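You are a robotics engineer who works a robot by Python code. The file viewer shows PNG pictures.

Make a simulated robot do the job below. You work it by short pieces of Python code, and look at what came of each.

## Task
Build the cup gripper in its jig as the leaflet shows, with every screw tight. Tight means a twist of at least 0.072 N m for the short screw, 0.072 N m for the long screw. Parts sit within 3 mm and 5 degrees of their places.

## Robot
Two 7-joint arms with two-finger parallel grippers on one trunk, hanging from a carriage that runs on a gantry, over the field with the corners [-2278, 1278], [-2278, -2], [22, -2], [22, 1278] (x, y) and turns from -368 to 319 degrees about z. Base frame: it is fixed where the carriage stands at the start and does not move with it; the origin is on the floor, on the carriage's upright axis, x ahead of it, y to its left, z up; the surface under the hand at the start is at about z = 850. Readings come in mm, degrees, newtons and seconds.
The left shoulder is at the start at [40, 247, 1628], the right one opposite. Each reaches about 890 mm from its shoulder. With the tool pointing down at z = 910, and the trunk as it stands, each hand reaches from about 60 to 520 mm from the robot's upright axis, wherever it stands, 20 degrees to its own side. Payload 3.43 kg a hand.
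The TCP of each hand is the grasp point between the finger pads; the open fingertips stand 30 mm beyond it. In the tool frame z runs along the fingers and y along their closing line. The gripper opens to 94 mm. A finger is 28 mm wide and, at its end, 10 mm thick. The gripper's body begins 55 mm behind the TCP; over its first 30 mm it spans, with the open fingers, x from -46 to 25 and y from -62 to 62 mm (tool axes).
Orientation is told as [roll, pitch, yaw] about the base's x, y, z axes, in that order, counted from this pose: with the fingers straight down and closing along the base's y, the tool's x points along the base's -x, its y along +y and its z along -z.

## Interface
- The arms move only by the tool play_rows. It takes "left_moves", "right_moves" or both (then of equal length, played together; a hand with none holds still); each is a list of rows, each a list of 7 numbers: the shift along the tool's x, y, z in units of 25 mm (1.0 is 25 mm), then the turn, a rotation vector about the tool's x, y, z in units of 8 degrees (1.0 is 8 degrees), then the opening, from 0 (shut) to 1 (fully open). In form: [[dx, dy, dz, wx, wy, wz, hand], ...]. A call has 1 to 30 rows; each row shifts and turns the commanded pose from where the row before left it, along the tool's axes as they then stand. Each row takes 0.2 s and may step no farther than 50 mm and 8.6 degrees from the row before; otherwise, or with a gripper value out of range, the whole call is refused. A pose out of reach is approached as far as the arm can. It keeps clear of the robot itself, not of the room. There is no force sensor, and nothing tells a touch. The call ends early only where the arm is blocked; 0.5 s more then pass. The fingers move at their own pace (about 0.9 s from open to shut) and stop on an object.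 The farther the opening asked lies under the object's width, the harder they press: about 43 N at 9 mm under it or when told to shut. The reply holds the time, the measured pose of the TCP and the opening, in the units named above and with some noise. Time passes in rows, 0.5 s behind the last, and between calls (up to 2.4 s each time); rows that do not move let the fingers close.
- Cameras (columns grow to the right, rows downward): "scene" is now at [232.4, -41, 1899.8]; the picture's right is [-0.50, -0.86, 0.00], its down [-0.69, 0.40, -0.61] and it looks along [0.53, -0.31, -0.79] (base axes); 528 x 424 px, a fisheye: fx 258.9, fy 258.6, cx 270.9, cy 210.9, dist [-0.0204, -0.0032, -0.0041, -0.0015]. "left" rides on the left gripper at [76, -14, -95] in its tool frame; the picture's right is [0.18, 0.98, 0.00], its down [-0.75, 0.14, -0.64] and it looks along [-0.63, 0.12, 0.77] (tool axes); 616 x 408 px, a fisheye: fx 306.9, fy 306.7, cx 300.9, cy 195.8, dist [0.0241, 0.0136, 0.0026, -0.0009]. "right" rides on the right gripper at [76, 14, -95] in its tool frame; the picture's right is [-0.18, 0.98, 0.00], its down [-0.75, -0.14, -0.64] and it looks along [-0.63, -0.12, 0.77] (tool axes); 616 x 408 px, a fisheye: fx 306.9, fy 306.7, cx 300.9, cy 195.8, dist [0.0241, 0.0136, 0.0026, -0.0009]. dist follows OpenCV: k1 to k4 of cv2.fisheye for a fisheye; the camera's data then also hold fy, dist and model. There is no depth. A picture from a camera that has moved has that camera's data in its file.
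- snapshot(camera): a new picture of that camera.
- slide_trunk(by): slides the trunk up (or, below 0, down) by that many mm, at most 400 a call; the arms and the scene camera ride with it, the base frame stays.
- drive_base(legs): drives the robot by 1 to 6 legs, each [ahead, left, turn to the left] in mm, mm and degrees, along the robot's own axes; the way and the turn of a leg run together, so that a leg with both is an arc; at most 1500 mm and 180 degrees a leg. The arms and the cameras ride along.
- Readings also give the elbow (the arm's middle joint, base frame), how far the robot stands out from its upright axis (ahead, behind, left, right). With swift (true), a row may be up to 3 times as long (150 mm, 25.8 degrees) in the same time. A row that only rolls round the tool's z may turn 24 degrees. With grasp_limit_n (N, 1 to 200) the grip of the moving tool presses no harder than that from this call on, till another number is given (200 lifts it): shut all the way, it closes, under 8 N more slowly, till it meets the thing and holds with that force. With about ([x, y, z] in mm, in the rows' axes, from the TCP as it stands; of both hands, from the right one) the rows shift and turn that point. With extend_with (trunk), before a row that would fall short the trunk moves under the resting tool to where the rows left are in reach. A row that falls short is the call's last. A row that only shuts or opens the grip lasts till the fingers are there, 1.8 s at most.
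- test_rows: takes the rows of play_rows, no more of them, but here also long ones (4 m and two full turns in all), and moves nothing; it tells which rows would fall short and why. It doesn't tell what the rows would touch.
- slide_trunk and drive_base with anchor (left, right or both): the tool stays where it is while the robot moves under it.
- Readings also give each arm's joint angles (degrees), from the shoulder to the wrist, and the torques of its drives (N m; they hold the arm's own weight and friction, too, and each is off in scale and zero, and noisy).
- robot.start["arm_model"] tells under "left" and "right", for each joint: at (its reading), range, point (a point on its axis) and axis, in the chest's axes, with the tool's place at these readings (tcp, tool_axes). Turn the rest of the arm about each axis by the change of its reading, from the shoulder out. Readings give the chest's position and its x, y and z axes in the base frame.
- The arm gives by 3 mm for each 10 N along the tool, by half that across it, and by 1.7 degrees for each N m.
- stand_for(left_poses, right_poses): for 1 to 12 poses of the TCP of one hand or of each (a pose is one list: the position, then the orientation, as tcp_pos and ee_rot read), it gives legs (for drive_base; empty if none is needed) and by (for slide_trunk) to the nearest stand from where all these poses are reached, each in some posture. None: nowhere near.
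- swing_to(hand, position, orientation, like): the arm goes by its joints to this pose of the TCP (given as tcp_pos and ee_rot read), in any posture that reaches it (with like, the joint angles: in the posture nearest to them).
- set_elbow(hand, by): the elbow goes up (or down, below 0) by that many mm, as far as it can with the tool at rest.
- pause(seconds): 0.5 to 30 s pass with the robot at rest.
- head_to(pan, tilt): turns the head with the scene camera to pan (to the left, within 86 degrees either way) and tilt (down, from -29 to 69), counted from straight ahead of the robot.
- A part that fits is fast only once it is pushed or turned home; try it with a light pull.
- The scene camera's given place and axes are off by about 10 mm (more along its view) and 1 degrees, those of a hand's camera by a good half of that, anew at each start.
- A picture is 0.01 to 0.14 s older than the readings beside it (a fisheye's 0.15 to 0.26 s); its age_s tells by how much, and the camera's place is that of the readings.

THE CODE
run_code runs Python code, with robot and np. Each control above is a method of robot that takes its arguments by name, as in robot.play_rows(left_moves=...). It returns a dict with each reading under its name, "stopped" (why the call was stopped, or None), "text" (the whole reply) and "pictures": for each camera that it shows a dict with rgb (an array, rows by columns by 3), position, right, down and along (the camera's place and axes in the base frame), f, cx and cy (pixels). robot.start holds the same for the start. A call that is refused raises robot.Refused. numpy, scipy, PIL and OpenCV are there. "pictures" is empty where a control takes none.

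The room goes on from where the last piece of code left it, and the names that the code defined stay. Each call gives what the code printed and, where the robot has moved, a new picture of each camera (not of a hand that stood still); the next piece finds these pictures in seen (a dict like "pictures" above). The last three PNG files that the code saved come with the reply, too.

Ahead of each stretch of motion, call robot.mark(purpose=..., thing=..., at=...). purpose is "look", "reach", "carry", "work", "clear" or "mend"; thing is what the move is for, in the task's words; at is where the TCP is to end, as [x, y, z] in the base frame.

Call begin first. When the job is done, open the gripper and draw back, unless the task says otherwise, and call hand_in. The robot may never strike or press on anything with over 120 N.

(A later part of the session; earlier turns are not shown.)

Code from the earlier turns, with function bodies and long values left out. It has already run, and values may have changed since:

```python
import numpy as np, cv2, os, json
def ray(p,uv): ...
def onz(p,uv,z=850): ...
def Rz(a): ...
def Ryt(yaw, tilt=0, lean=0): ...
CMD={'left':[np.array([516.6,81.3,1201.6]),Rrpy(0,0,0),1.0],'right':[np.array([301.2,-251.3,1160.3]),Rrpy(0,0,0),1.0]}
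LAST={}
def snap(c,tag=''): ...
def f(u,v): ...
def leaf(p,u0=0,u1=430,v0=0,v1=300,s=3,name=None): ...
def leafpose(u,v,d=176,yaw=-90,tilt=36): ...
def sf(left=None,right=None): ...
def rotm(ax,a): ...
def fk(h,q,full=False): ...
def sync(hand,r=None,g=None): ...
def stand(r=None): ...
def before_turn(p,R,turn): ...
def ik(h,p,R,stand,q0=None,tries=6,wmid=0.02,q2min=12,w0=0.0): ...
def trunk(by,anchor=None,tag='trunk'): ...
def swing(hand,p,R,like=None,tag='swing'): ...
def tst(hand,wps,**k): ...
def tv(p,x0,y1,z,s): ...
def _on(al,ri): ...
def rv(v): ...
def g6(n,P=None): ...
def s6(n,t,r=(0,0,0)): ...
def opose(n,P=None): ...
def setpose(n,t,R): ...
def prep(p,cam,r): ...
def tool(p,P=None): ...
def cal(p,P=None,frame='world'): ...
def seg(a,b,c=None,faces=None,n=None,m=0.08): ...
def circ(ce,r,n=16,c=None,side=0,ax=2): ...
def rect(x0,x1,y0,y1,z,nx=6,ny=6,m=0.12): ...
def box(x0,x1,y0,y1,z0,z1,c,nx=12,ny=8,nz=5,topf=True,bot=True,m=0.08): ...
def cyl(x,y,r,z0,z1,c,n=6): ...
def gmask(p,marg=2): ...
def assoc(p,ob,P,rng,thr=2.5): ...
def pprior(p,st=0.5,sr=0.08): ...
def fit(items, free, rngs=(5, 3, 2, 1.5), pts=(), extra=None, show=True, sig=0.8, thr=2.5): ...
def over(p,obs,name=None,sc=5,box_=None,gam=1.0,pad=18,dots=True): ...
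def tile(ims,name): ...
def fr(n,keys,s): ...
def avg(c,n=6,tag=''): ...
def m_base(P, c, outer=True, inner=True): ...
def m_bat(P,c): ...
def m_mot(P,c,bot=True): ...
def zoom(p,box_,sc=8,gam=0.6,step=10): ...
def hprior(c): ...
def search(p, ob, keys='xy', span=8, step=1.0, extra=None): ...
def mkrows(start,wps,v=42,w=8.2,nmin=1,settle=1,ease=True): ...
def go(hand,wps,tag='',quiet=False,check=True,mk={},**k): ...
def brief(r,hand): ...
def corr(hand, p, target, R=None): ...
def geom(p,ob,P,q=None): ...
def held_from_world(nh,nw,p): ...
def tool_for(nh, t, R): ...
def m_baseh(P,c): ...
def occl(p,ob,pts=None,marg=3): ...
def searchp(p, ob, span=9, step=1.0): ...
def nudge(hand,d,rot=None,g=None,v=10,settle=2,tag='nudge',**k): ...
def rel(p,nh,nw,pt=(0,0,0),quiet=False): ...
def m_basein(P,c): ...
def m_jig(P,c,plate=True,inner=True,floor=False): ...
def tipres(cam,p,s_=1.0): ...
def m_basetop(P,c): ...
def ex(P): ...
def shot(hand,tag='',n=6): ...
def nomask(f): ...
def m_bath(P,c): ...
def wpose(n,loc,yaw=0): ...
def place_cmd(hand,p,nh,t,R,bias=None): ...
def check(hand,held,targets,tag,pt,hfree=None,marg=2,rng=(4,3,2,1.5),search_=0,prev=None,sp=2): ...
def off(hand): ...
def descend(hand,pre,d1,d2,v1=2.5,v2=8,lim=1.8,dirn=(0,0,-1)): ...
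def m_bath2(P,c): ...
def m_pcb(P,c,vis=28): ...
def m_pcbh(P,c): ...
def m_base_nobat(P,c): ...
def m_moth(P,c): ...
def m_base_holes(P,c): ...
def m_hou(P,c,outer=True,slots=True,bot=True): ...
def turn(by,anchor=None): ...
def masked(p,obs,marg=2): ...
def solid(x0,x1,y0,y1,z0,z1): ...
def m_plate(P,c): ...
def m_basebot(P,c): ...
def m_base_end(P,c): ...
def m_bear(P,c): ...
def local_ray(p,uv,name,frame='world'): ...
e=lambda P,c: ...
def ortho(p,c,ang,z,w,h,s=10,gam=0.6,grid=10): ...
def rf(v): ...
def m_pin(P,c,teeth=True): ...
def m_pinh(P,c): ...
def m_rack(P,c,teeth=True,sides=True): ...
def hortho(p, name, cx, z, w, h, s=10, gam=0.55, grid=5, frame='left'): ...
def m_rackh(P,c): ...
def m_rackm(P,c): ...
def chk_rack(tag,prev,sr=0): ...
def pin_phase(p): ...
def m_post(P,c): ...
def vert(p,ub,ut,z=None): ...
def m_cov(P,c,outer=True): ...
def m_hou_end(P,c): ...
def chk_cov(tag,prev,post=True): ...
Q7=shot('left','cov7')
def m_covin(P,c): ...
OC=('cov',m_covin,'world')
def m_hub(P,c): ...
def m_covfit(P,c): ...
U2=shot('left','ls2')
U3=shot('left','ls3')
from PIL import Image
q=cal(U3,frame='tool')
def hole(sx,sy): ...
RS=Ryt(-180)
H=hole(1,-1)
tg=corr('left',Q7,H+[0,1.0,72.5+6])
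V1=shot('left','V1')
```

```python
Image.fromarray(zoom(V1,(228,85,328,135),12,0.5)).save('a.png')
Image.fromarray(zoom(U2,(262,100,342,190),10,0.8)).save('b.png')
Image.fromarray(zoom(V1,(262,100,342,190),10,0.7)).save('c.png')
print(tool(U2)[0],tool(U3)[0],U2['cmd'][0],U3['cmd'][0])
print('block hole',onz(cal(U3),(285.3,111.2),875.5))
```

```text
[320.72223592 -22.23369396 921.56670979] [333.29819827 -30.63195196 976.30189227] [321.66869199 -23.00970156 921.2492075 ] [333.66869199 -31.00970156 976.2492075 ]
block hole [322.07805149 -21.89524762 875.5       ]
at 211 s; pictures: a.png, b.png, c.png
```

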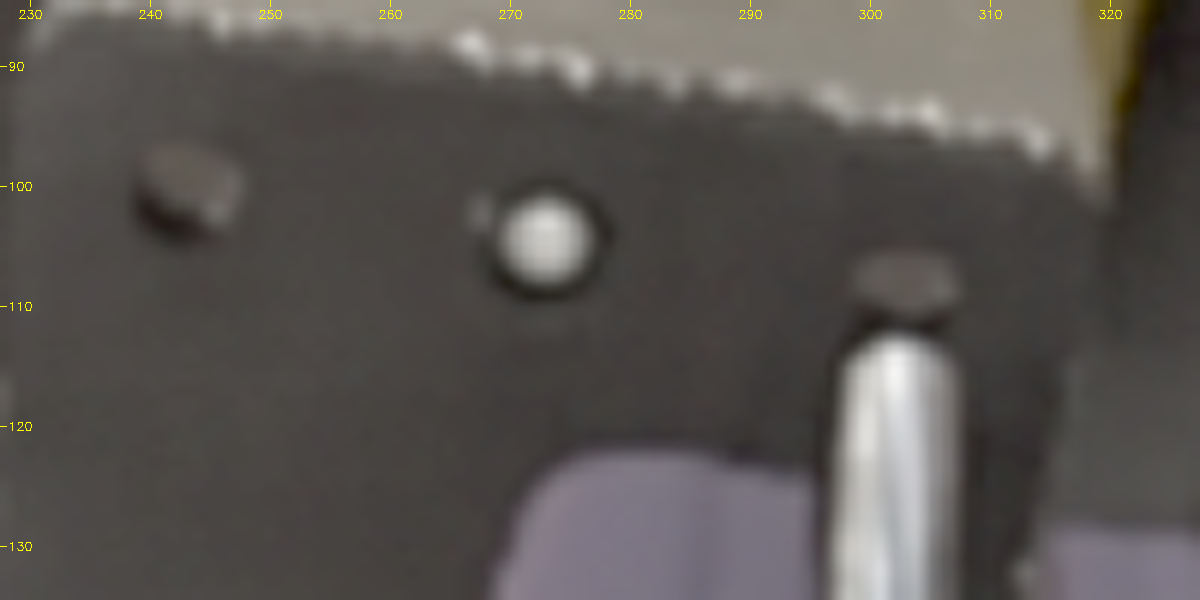

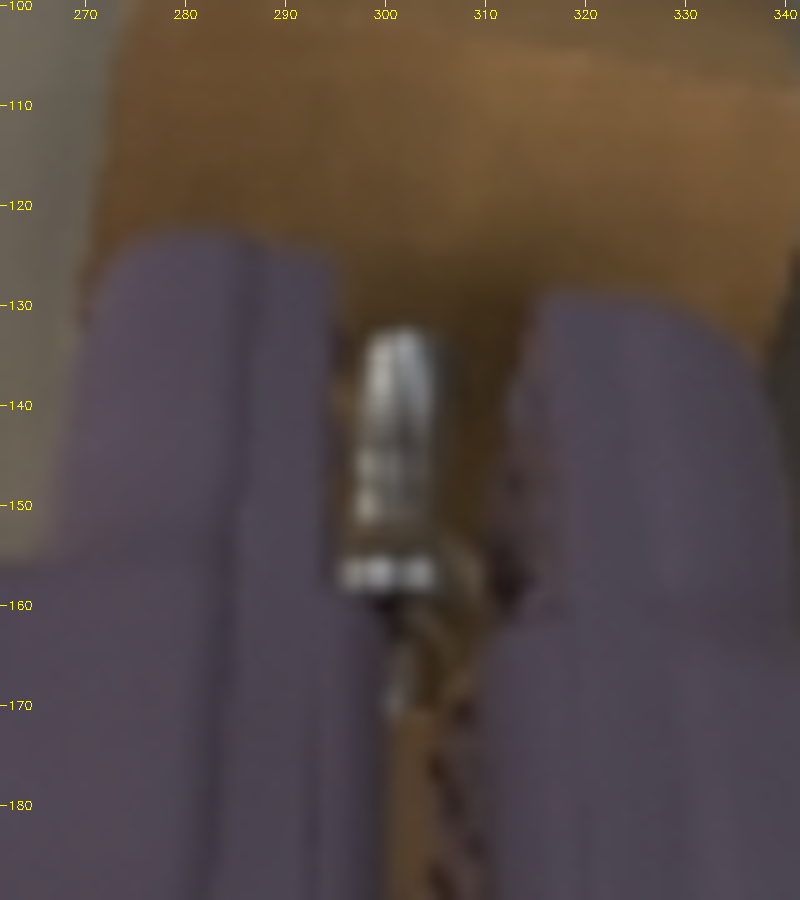

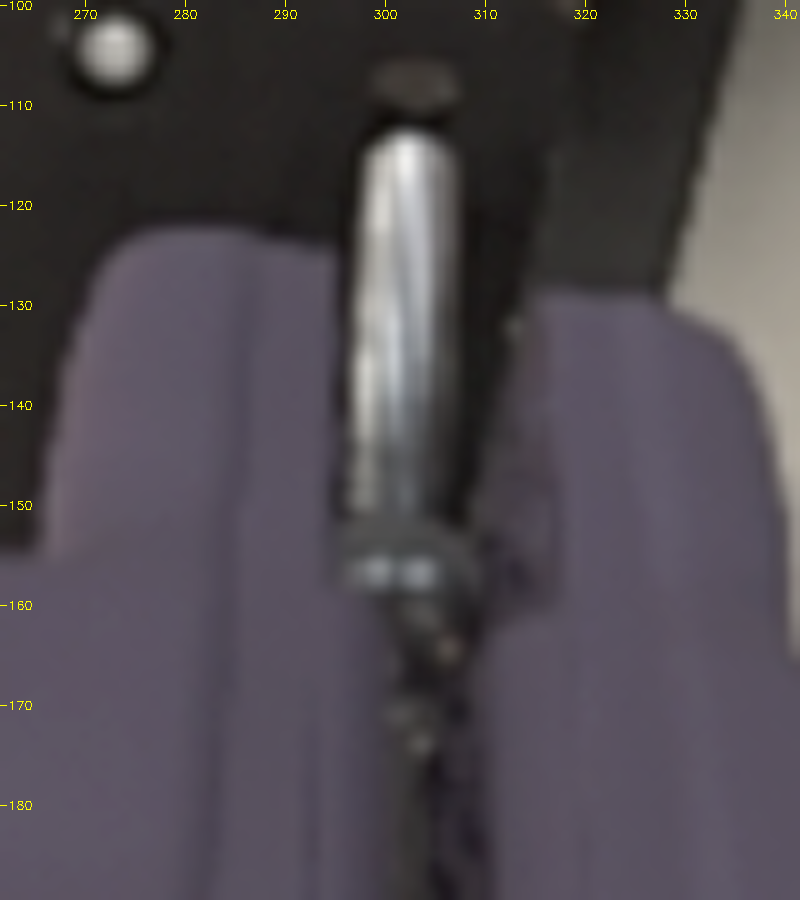

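```python
qt=cal(U2,frame='tool');d=ray(qt,(301.5,132.4));o=qt['position'];print('U2 entry',o+d*(46.1-o[2])/d[2])
def fitcov(p,pts,obs=[],sp=2):
    fit([(p,obs)],pprior(p,sp,0.08)|{p['id']+'.z':(0.,0.5)},rngs=(2,1.5),pts=[(p,np.array(uv,float),'cov',loc) for uv,loc in pts])
fitcov(V1,[((243.3,100.6),(52,18,0)),((303,109.2),(52,-18,0)),((273,104.6),(52,0,0))])
def intool(p,X): t,Q=tool(p); return Q.T@(np.array(X,float)-t)
print('hole in tool',intool(V1,hole(1,-1)))
qt=cal(V1,frame='tool');o=qt['position']
for uv,z in [((302.4,112.6),72.5),((297.5,120),66),((307,120),66)]:
    d=ray(qt,uv);print(uv,o+d*(z-o[2])/d[2])
over(V1,[OC],'b.png',sc=8,gam=.6,box_=(220,80,330,150))
```

```text
U2 entry [ 3.30963986  0.19948418 46.1       ]
p93:cov n2 0.11; p93:cov n2 0.22; p93:cov n2 0.14;
  p93 0.16 -1.20 -0.07 -0.00 -0.00 0.00
hole in tool [ 1.95339763  1.27481715 78.81639192]
(302.4, 112.6) [ 2.45807606  0.89159061 72.5       ]
(297.5, 120) [ 0.32429812 -1.55875378 66.        ]
(307, 120) [ 1.27094946  3.73035791 66.        ]
at 211 s; pictures: b.png
```

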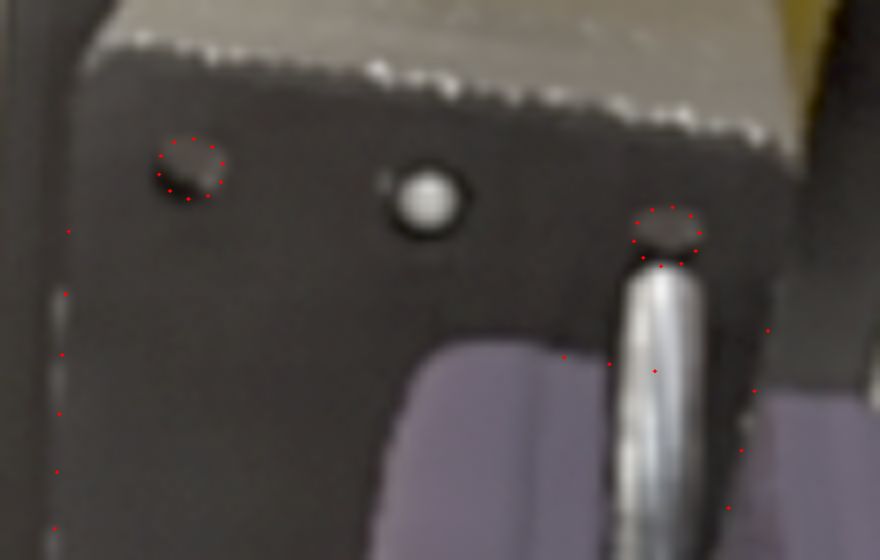

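```python
ok=descend('left',[0.9,-0.2,0],11,0,v1=3)
V2=shot('left','V2')
tile([zoom(V1,(262,95,342,185),8,0.6),zoom(V2,(262,95,342,185),8,0.6)],'a.png')
```

```text
left t 212.1 pos [553.9, -118.5, 997.7] rot [-0.2, 0.0, 179.8] gap 7.8 | off [ 0.5  1.2 -1.2] [ 0.2 -0.  -0.2] q [7, -3, 14, 96, -23, -103, -127] chest 1476.3
  tau [11.98, 1.24, -2.6, 9.09, 0.11, 0.13, 0.0]
at 212 s; pictures: scene, left, a.png
```

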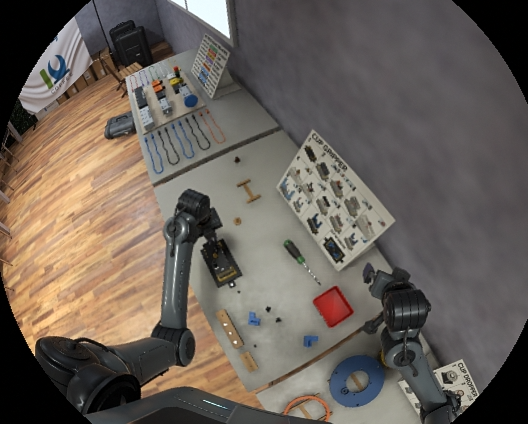

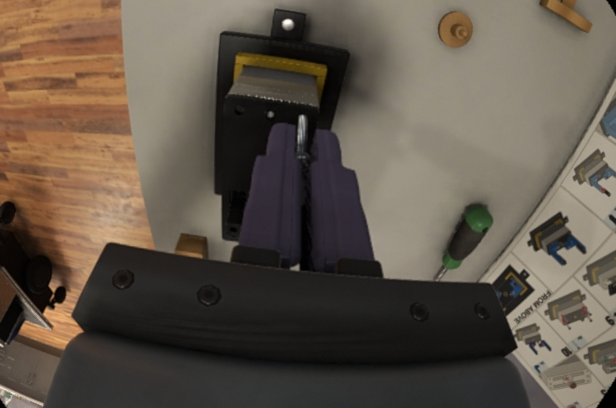

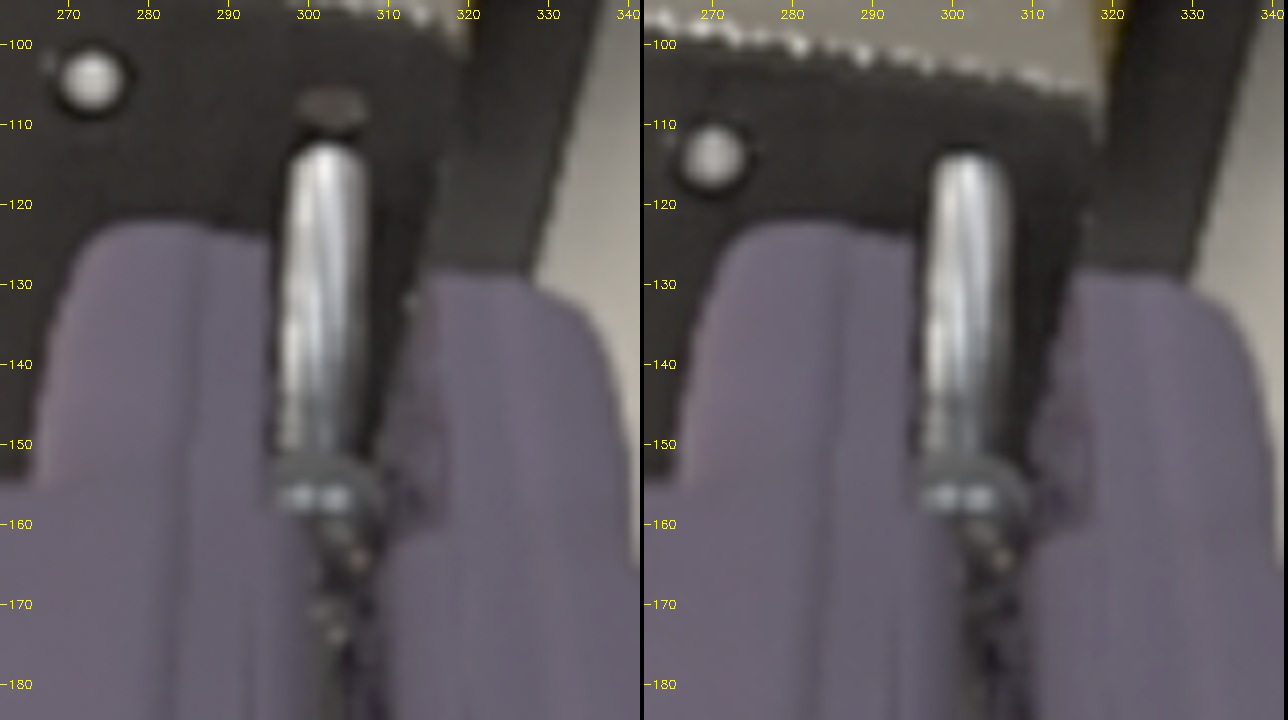

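```python
go('left',[(CMD['left'][0]+[-0.4,0,-24],None,None,8)],mk=dict(settle=0,ease=False),check=False);print(LAST['left_joint torques'])
V3=shot('left','V3')
Image.fromarray(zoom(V3,(222,95,342,185),8,0.6)).save('a.png')
```

```text
left t 213.3 pos [554.4, -119.4, 975.0] rot [-0.2, 0.0, 179.8] gap 7.8 | off [1.4 0.3 0.1] [ 0.2 -0.  -0.2] q [6, -2, 13, 93, -23, -99, -125] chest 1476.3
[11.76, 1.29, -2.09, 8.87, 0.19, 0.13, -0.02]
at 213 s; pictures: scene, left, a.png
```

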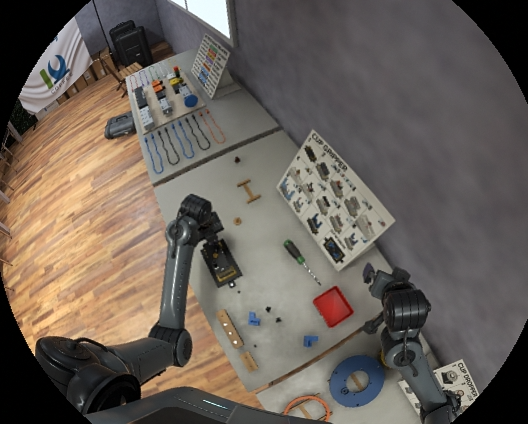

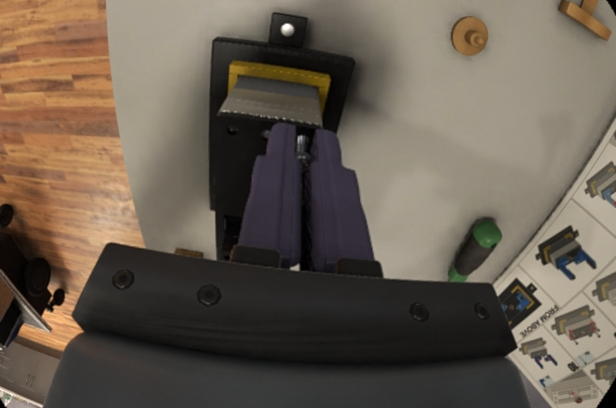

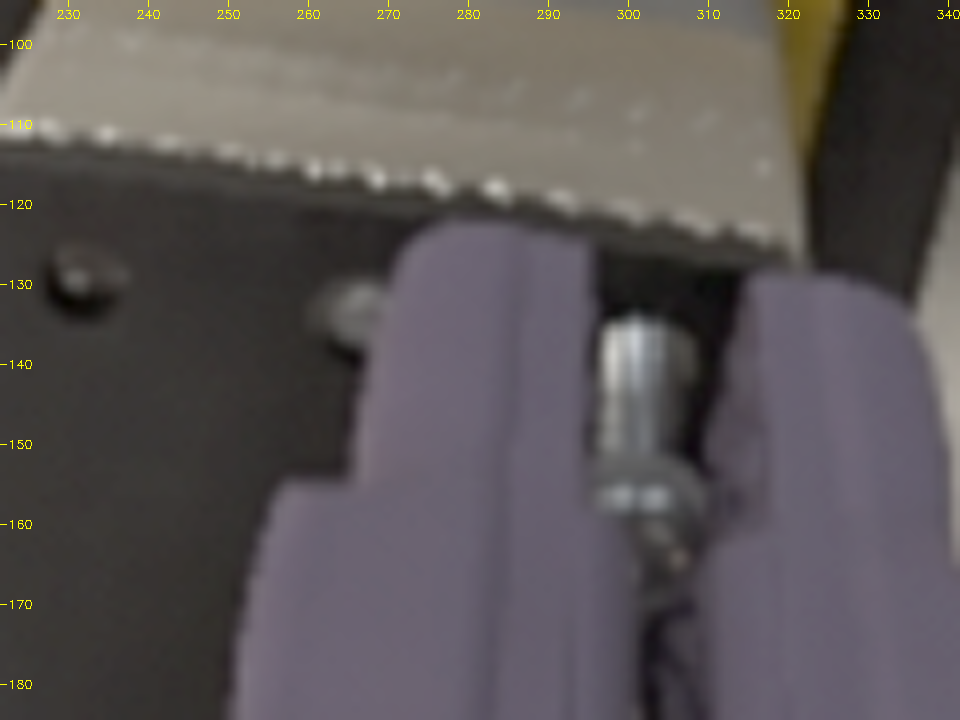

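```python
go('left',[(CMD['left'][0]+[-0.6,0,-7.5],None,None,3)],mk=dict(settle=0,ease=False),check=False);print(LAST['left_joint torques'])
V4=shot('left','V4')
robot.mark(purpose='clear',thing='long screw',at=[552.,-121.,1000.])
go('left',[(None,None,0.22)],mk=dict(settle=2),check=False)
V5=shot('left','V5')
tile([zoom(V4,(262,105,342,195),8,0.6),zoom(V5,(262,105,342,195),8,0.6)],'a.png')
```

```text
left t 214.4 pos [553.2, -119.8, 967.5] rot [-0.2, 0.1, 179.8] gap 7.8 | off [ 0.8 -0.1  0.1] [ 0.2 -0.1 -0.2] q [6, -2, 13, 92, -23, -98, -125] chest 1476.3
[11.75, 0.66, -1.86, 9.18, 0.07, 0.05, -0.07]
left t 215.5 pos [553.3, -119.8, 967.6] rot [-0.2, 0.1, 179.8] gap 20.5 | off [ 0.9 -0.1  0.2] [ 0.2 -0.1 -0.2] q [6, -2, 13, 92, -23, -98, -125] chest 1476.3
at 216 s; pictures: scene, left, a.png
```

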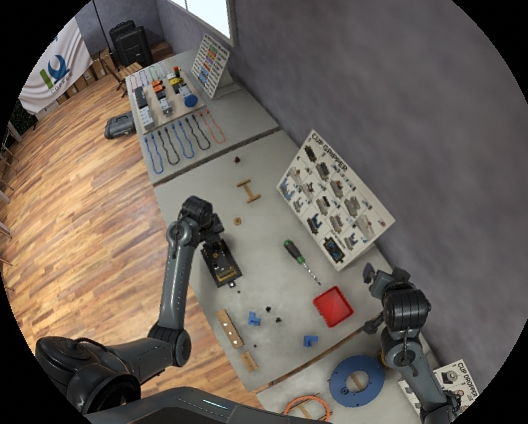

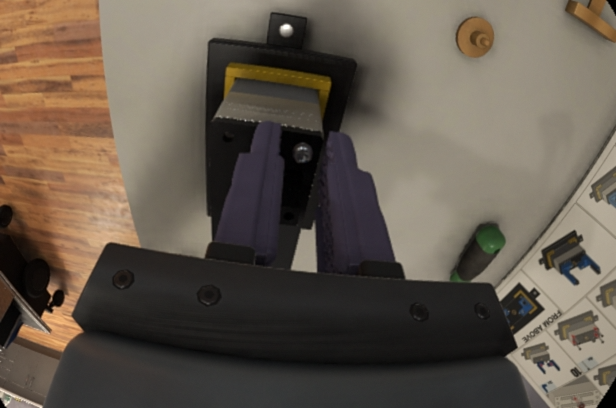

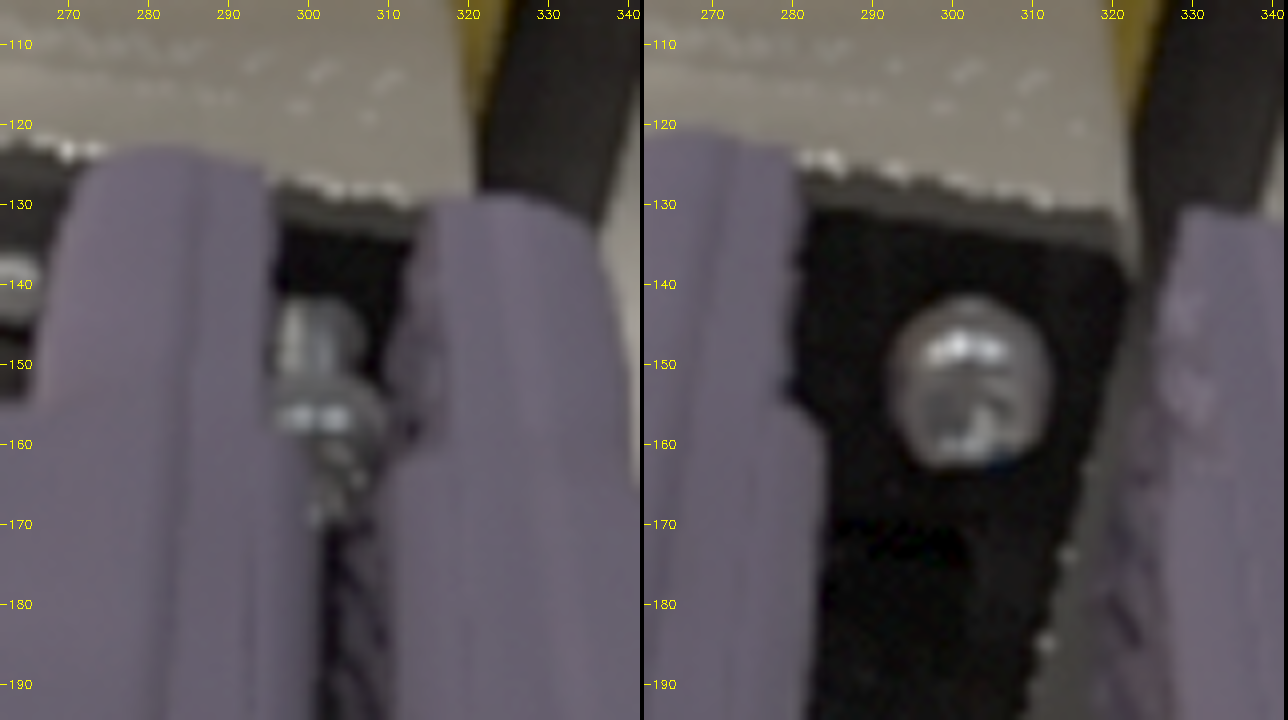

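```python
def headz(p,uvn,uvf,r=4.25):
    qt=cal(p,frame='tool');o=qt['position'];return [ray(qt,uv) for uv in (uvn,uvf)],o
fitcov(V5,[((229.3,136.3),(52,18,0))]) if False else None
qt=cal(V5,frame='tool');o=qt['position']
for uv,x in [((302.3,141.8),1.0+4.25),((302,163),1.0-3.5)]:
    d=ray(qt,uv);print(uv,o+d*(x-o[0])/d[0])
robot.mark(purpose='reach',thing='long screw',at=[287.,-23.,921.])
c=CMD['left'][0]
go('left',[(c+[0,0,28],RS,.22),([520,-110,1002],RS,.22),([400,-60,995],RS,.22),([292,-24,958],RS,.22),([286.7,-23,940],RS,.22,20)],'scr2',mk=dict(settle=2))
V6=shot('left','V6')
Image.fromarray(zoom(V6,(252,85,352,195),8,0.7)).save('a.png')
```

```text
(302.3, 141.8) [ 5.25        0.22904738 33.18614147]
(302, 163) [-2.5         1.46877772 27.0004661 ]
left t 218.4 pos [286.5, -22.5, 939.7] rot [-0.2, 0.1, 179.8] gap 20.5 | off [-0.2  0.5 -0.3] [ 0.2 -0.1 -0.2] q [-34, 11, -13, 122, -24, -86, -94] chest 1476.8
at 218 s; pictures: scene, left, a.png
```

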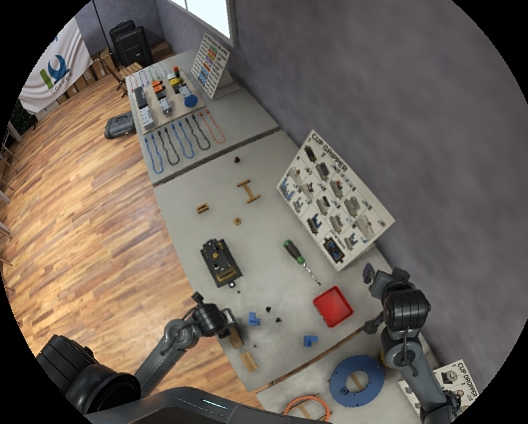

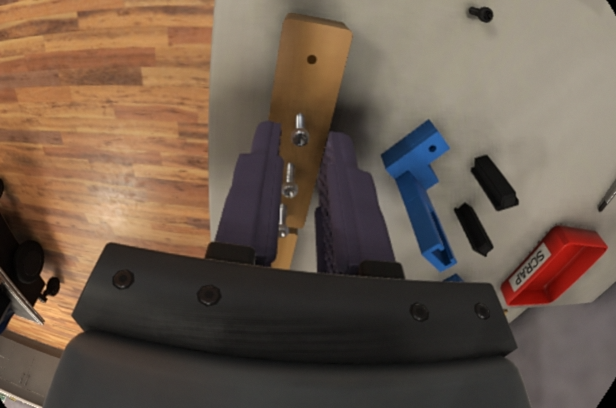

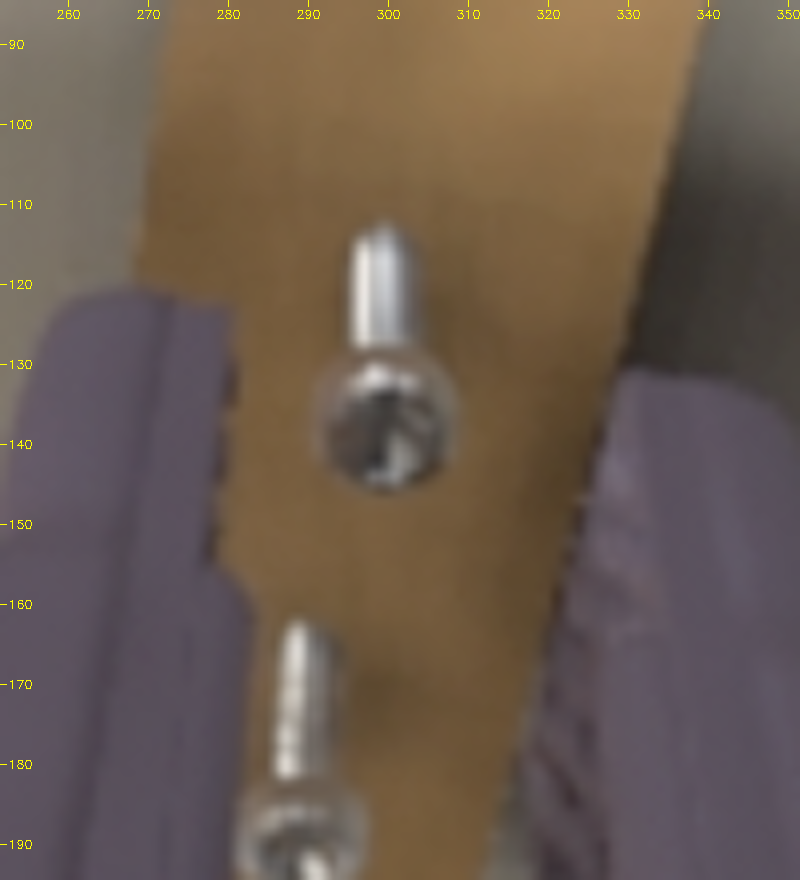

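```python
q=cal(V6);t,Q=tool(V6)
e=onz(q,(299.8,112.4),875.5);h=onz(q,(299.8,136.8),896.5);print(e-[2.2,0,0],h,intool(V6,h),t)
print(onz(q,(311.5,59.3),875.5),onz(q,(290,162.3),875.5)-[2.2,0,0],onz(q,(289.2,189),896.5))
```

```text
[289.26562291 -21.46431401 875.5       ] [287.6378718 -22.2709825 896.5      ] [ 2.25881601 -0.47702491 43.12806811] [285.35042123 -22.85203855 939.62528267]
[322.28641426 -22.13027248 875.5       ] [255.42284274 -21.25052495 875.5       ] [253.59907632 -22.08520414 896.5       ]
at 218 s; pictures: none, as the robot has not moved
```

```python
c=CMD['left'][0]+[1.6,1.0,0]
go('left',[([c[0],c[1],930],RS,.22,10),([c[0],c[1],921.3],RS,.22,6)],mk=dict(settle=0,ease=False),check=False)
go('left',[(None,None,0)],mk=dict(settle=1),check=False)
V7=shot('left','V7')
tile([zoom(U2,(262,100,342,190),8,0.7),zoom(V7,(262,100,342,190),8,0.7)],'a.png')
```

```text
left t 219.5 pos [288.7, -21.1, 920.1] rot [-0.2, 0.1, 179.8] gap 20.5 | off [ 0.4  0.9 -1.2] [ 0.2 -0.1 -0.2] q [-33, 13, -14, 119, -23, -83, -93] chest 1476.8
left t 220.5 pos [288.7, -21.2, 920.2] rot [-0.2, 0.1, 179.8] gap 7.7 | off [ 0.4  0.8 -1.1] [ 0.2 -0.1 -0.2] q [-33, 13, -14, 119, -23, -83, -93] chest 1476.8
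at 221 s; pictures: scene, left, a.png
```

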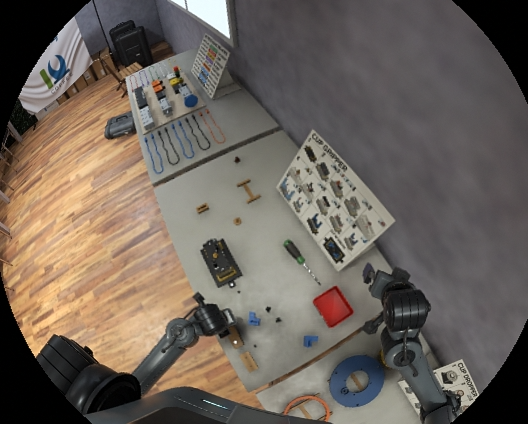

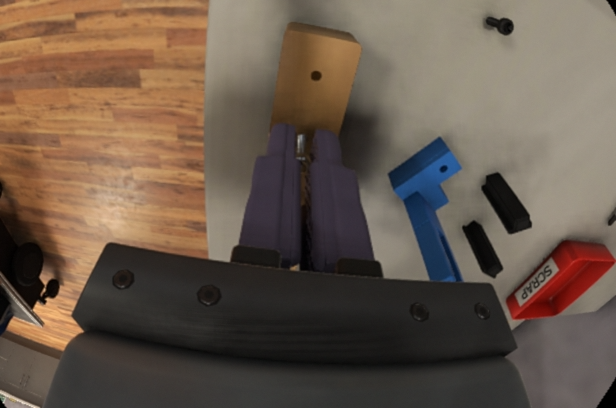

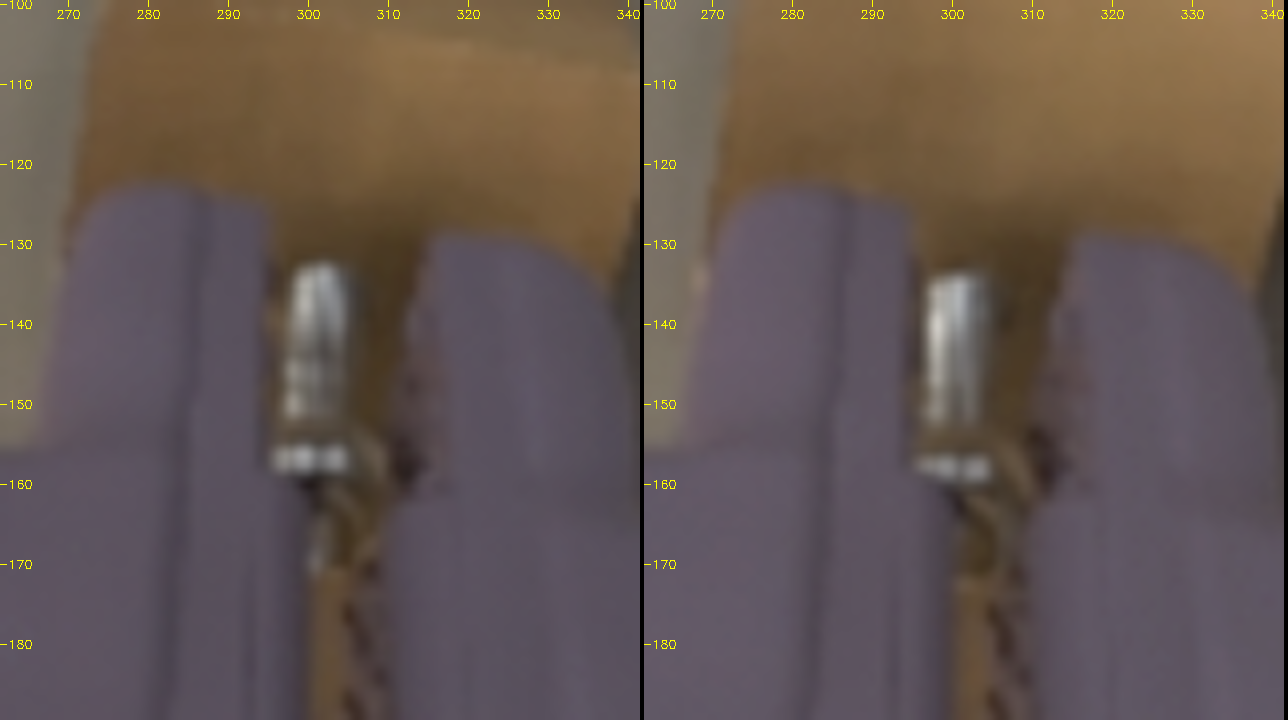

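```python
def carry_screw(sx,sy,zt=71.3,dz=5.5,tag='V',ref=None):
    ref=ref or V1
    H=hole(sx,sy); tg=corr('left',ref,H+[-1.0,1.0,zt+dz]); c=CMD['left'][0]
    robot.mark(purpose='carry',thing='long screw',at=[float(H[0]),float(H[1]),967.])
    w=[([c[0],c[1],953],RS,0,14),([c[0]+12,c[1]-5,985],RS,0)]
    if sx>0: w+=[([425,(c[1]+tg[1])/2-5,1031],RS,0),([534,tg[1]+5,1036],RS,0),(tg,RS,0,20)]
    else: w+=[([tg[0]-45,tg[1]+14,1020],RS,0),([tg[0]-8,tg[1]+2,1018],RS,0,30),(tg,RS,0,12)]
    go('left',w,tag,mk=dict(settle=2))
    p=shot('left',tag); s6(p['id'],g6(ref['id'])[0]); return p
V8=carry_screw(1,1,tag='V8')
Image.fromarray(zoom(V8,(280,90,380,140),12,0.5)).save('a.png')
over(V8,[OC],'b.png',sc=8,gam=.6,box_=(270,80,380,190))
```

```text
left t 223.8 pos [555.1, -83.1, 1008.5] rot [-0.2, 0.1, 179.8] gap 7.7 | off [1.8 0.5 0.6] [ 0.2 -0.1 -0.2] q [4, -4, 18, 102, -21, -105, -133] chest 1476.8
at 224 s; pictures: scene, left, a.png, b.png
```

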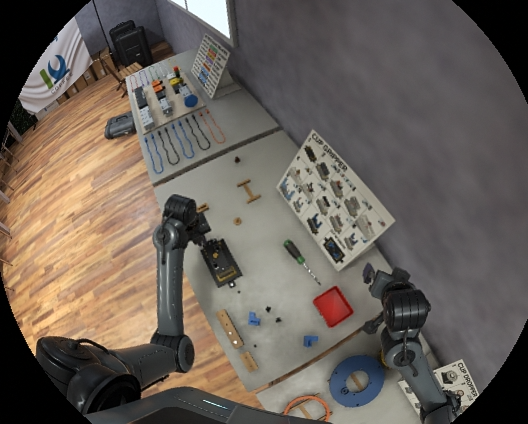

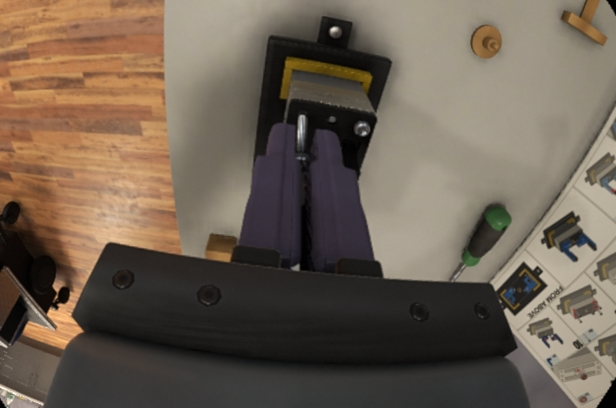

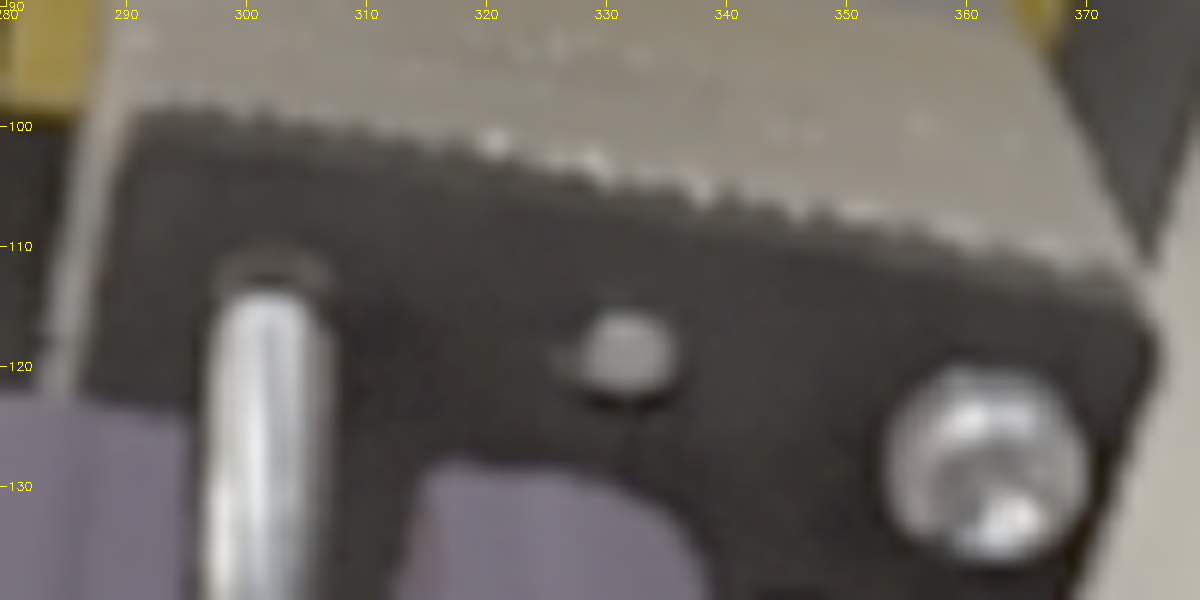

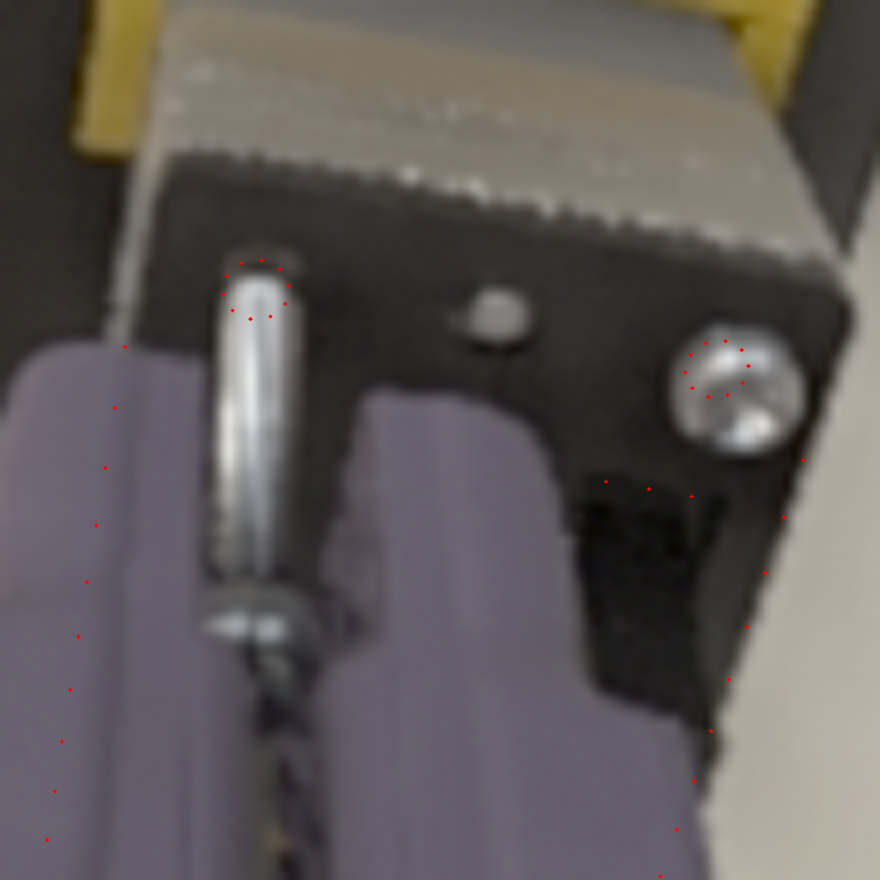

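```python
def tipat(p,uv,z,rr=1.5):
    qt=cal(p,frame='tool');o=qt['position'];d=ray(qt,uv);X=o+d*(z-o[2])/d[2];return X-[rr,-0.17*rr,0]
fitcov(V8,[((302.3,114.2),(52,18,0)),((331.8,119.3),(52,0,0))])
print('hole in tool',intool(V8,hole(1,1)),'tip',tipat(V8,(301.9,113.5),71.3),'first',tipat(V1,(302.4,112.6),72.5))
# height of first screw head
c,d=local_ray(V8,(361.7,128.3),'cov'); 
k=(np.array([52,-18])-c[:2])@d[:2]/(d[:2]@d[:2]);print('head centre',c+k*d)
```

```text
p100:cov n2 0.23; p100:cov n2 0.19;
  p100 -0.82 -0.83 0.00 -0.00 0.00 0.00
hole in tool [-0.58318658  1.44922239 76.7680978 ] tip [ 0.87717825  0.86426751 71.3       ] first [ 0.95807606  1.14659061 72.5       ]
head centre [ 52.06954467 -18.10723564   5.42999276]
at 224 s; pictures: none, as the robot has not moved
```

```python
ok=descend('left',[-1.0,-0.5,0],10,0,v1=3)
V9=shot('left','V9')
tile([zoom(V8,(262,95,342,185),8,0.6),zoom(V9,(262,95,342,185),8,0.6)],'a.png')
```

```text
left t 225.2 pos [553.8, -83.4, 1002.8] rot [-0.2, 0.1, 179.8] gap 7.7 | off [1.5 0.7 4.9] [ 0.2 -0.1 -0.2] q [4, -4, 18, 101, -21, -104, -132] chest 1477.0
  tau [8.39, 1.43, -1.92, 5.96, 0.09, 0.41, -0.07]
RESISTS 4.3
at 225 s; pictures: scene, left, a.png
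```

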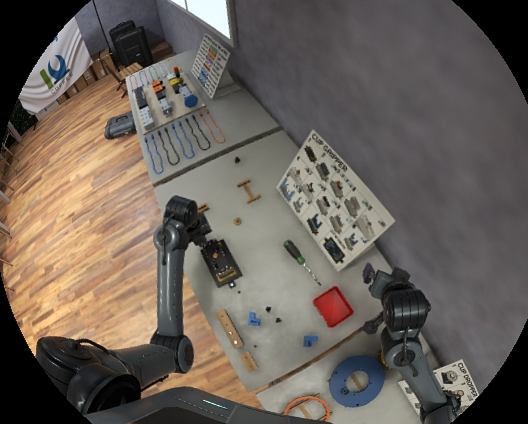

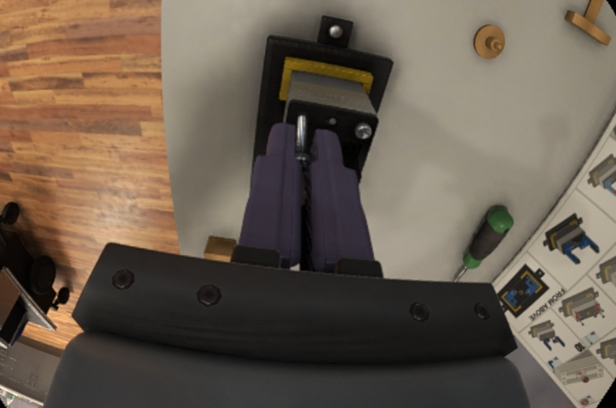

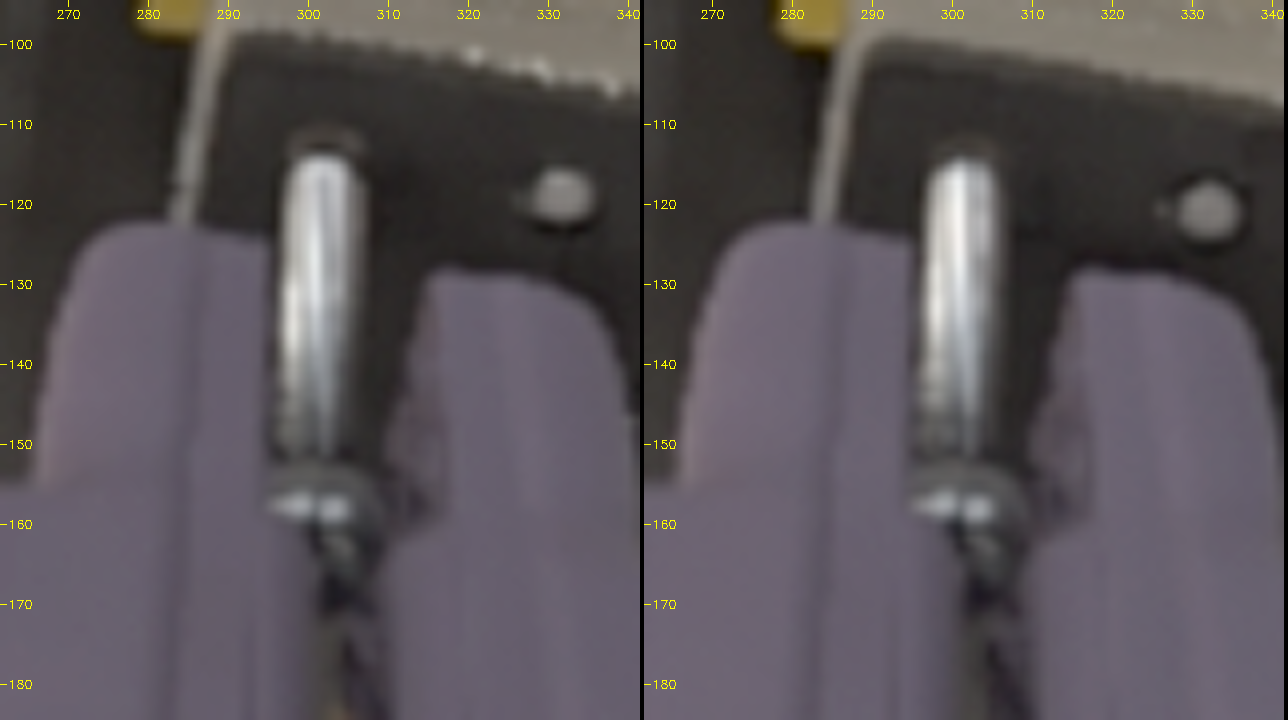

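```python
s6(V9['id'],g6(V8['id'])[0])
Image.fromarray(zoom(V9,(285,102,345,132),20,0.4,5)).save('a.png')
Image.fromarray(zoom(V2,(260,102,320,132),20,0.4,5)).save('b.png')
fitcov(V9,[((332.6,120.8),(52,0,0))])
print('hole in tool',intool(V9,hole(1,1)),'tip',tipat(V9,(301.3,114.0),71.0))
over(V9,[OC],'c.png',sc=20,gam=.4,box_=(285,102,345,132))
```

```text
p101:cov n2 0.05;
  p101 -1.86 -0.48 0.06 -0.00 0.00 -0.00
hole in tool [ 1.02817339  1.1217958  71.11128491] tip [ 0.63651686  0.55524747 71.        ]
at 225 s; pictures: a.png, b.png, c.png
```

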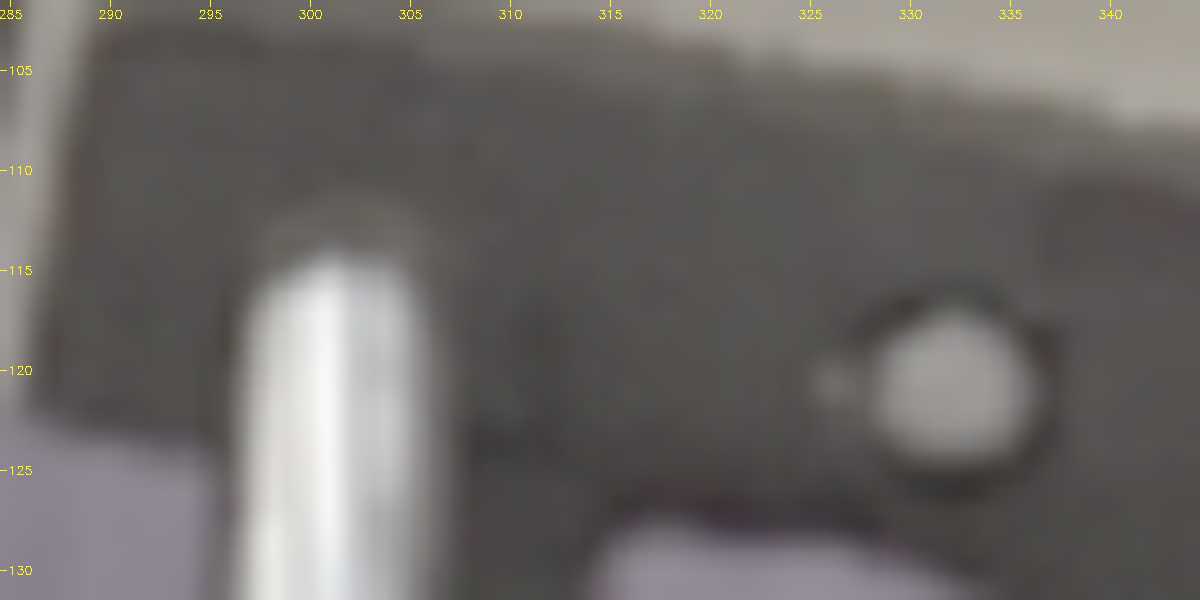

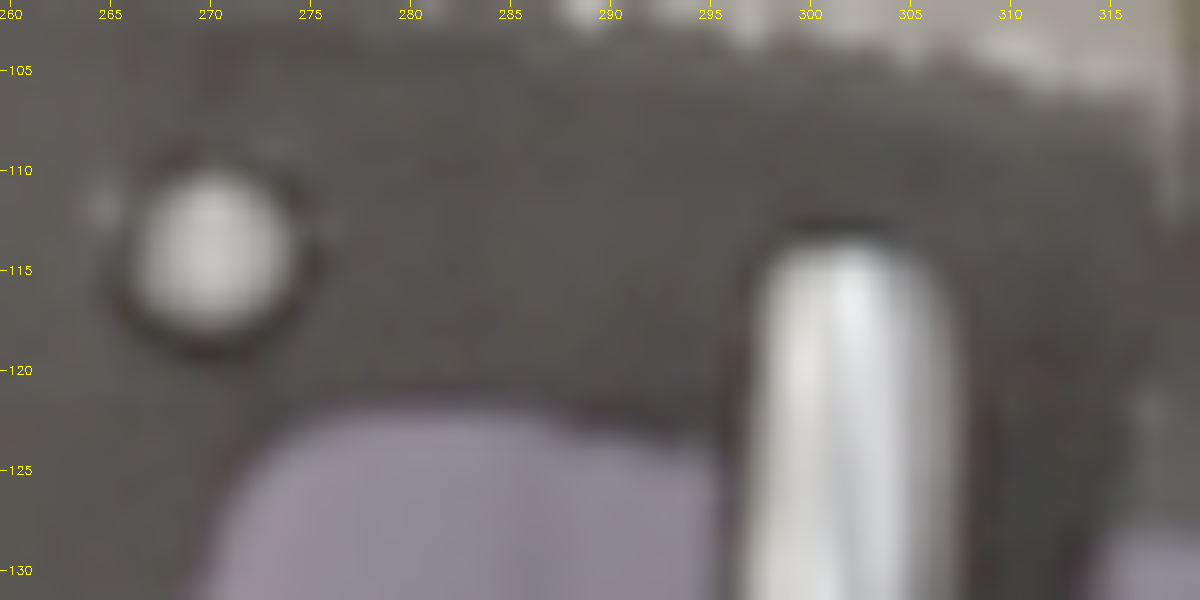

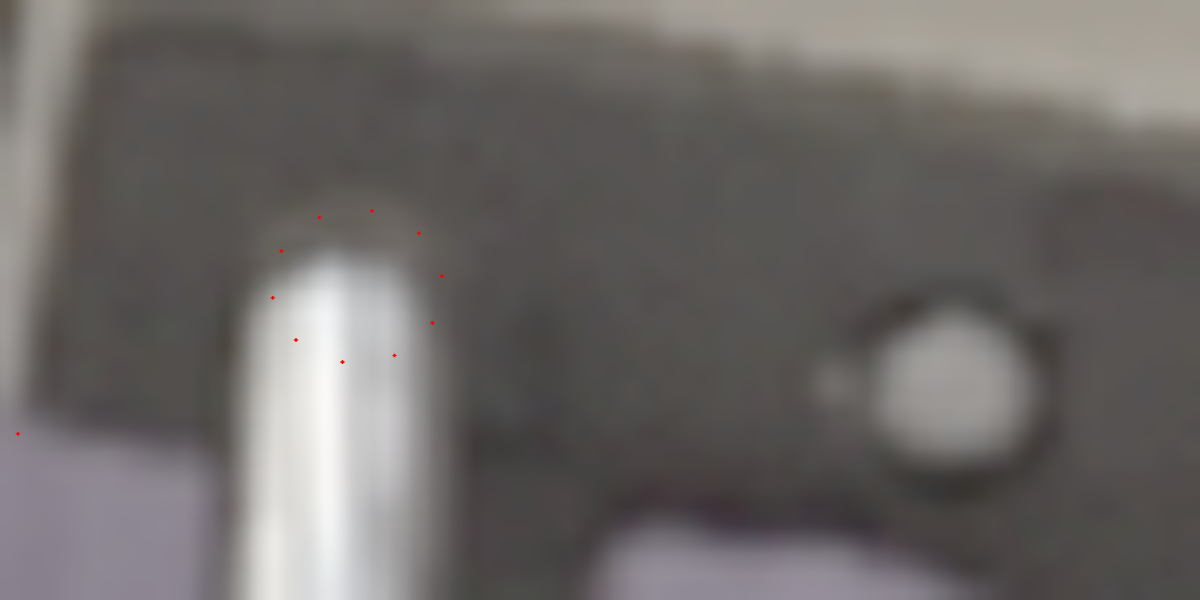

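```python
robot.mark(purpose='mend',thing='long screw',at=[552.5,-85.6,1000.])
c=CMD['left'][0].copy()
go('left',[(c+[0.3,0,5.5],None,None,6),(c+[1.3,-0.4,5.5],None,None,6),(c+[1.3,-0.4,0.5],None,None,2.5)],mk=dict(settle=0,ease=False),check=False);print(LAST['left_joint torques'])
V10=shot('left','V10')
tile([zoom(V9,(285,102,345,132),10,0.4,5),zoom(V10,(285,102,345,132),10,0.4,5)],'a.png')
```

```text
left t 226.2 pos [554.2, -82.5, 998.7] rot [-0.2, 0.1, 179.8] gap 7.7 | off [0.6 2.  0.3] [ 0.2 -0.1 -0.2] q [4, -4, 18, 100, -21, -104, -132] chest 1476.8
[11.13, 1.81, -1.87, 8.56, 0.06, 0.15, -0.02]
at 226 s; pictures: scene, left, a.png
```

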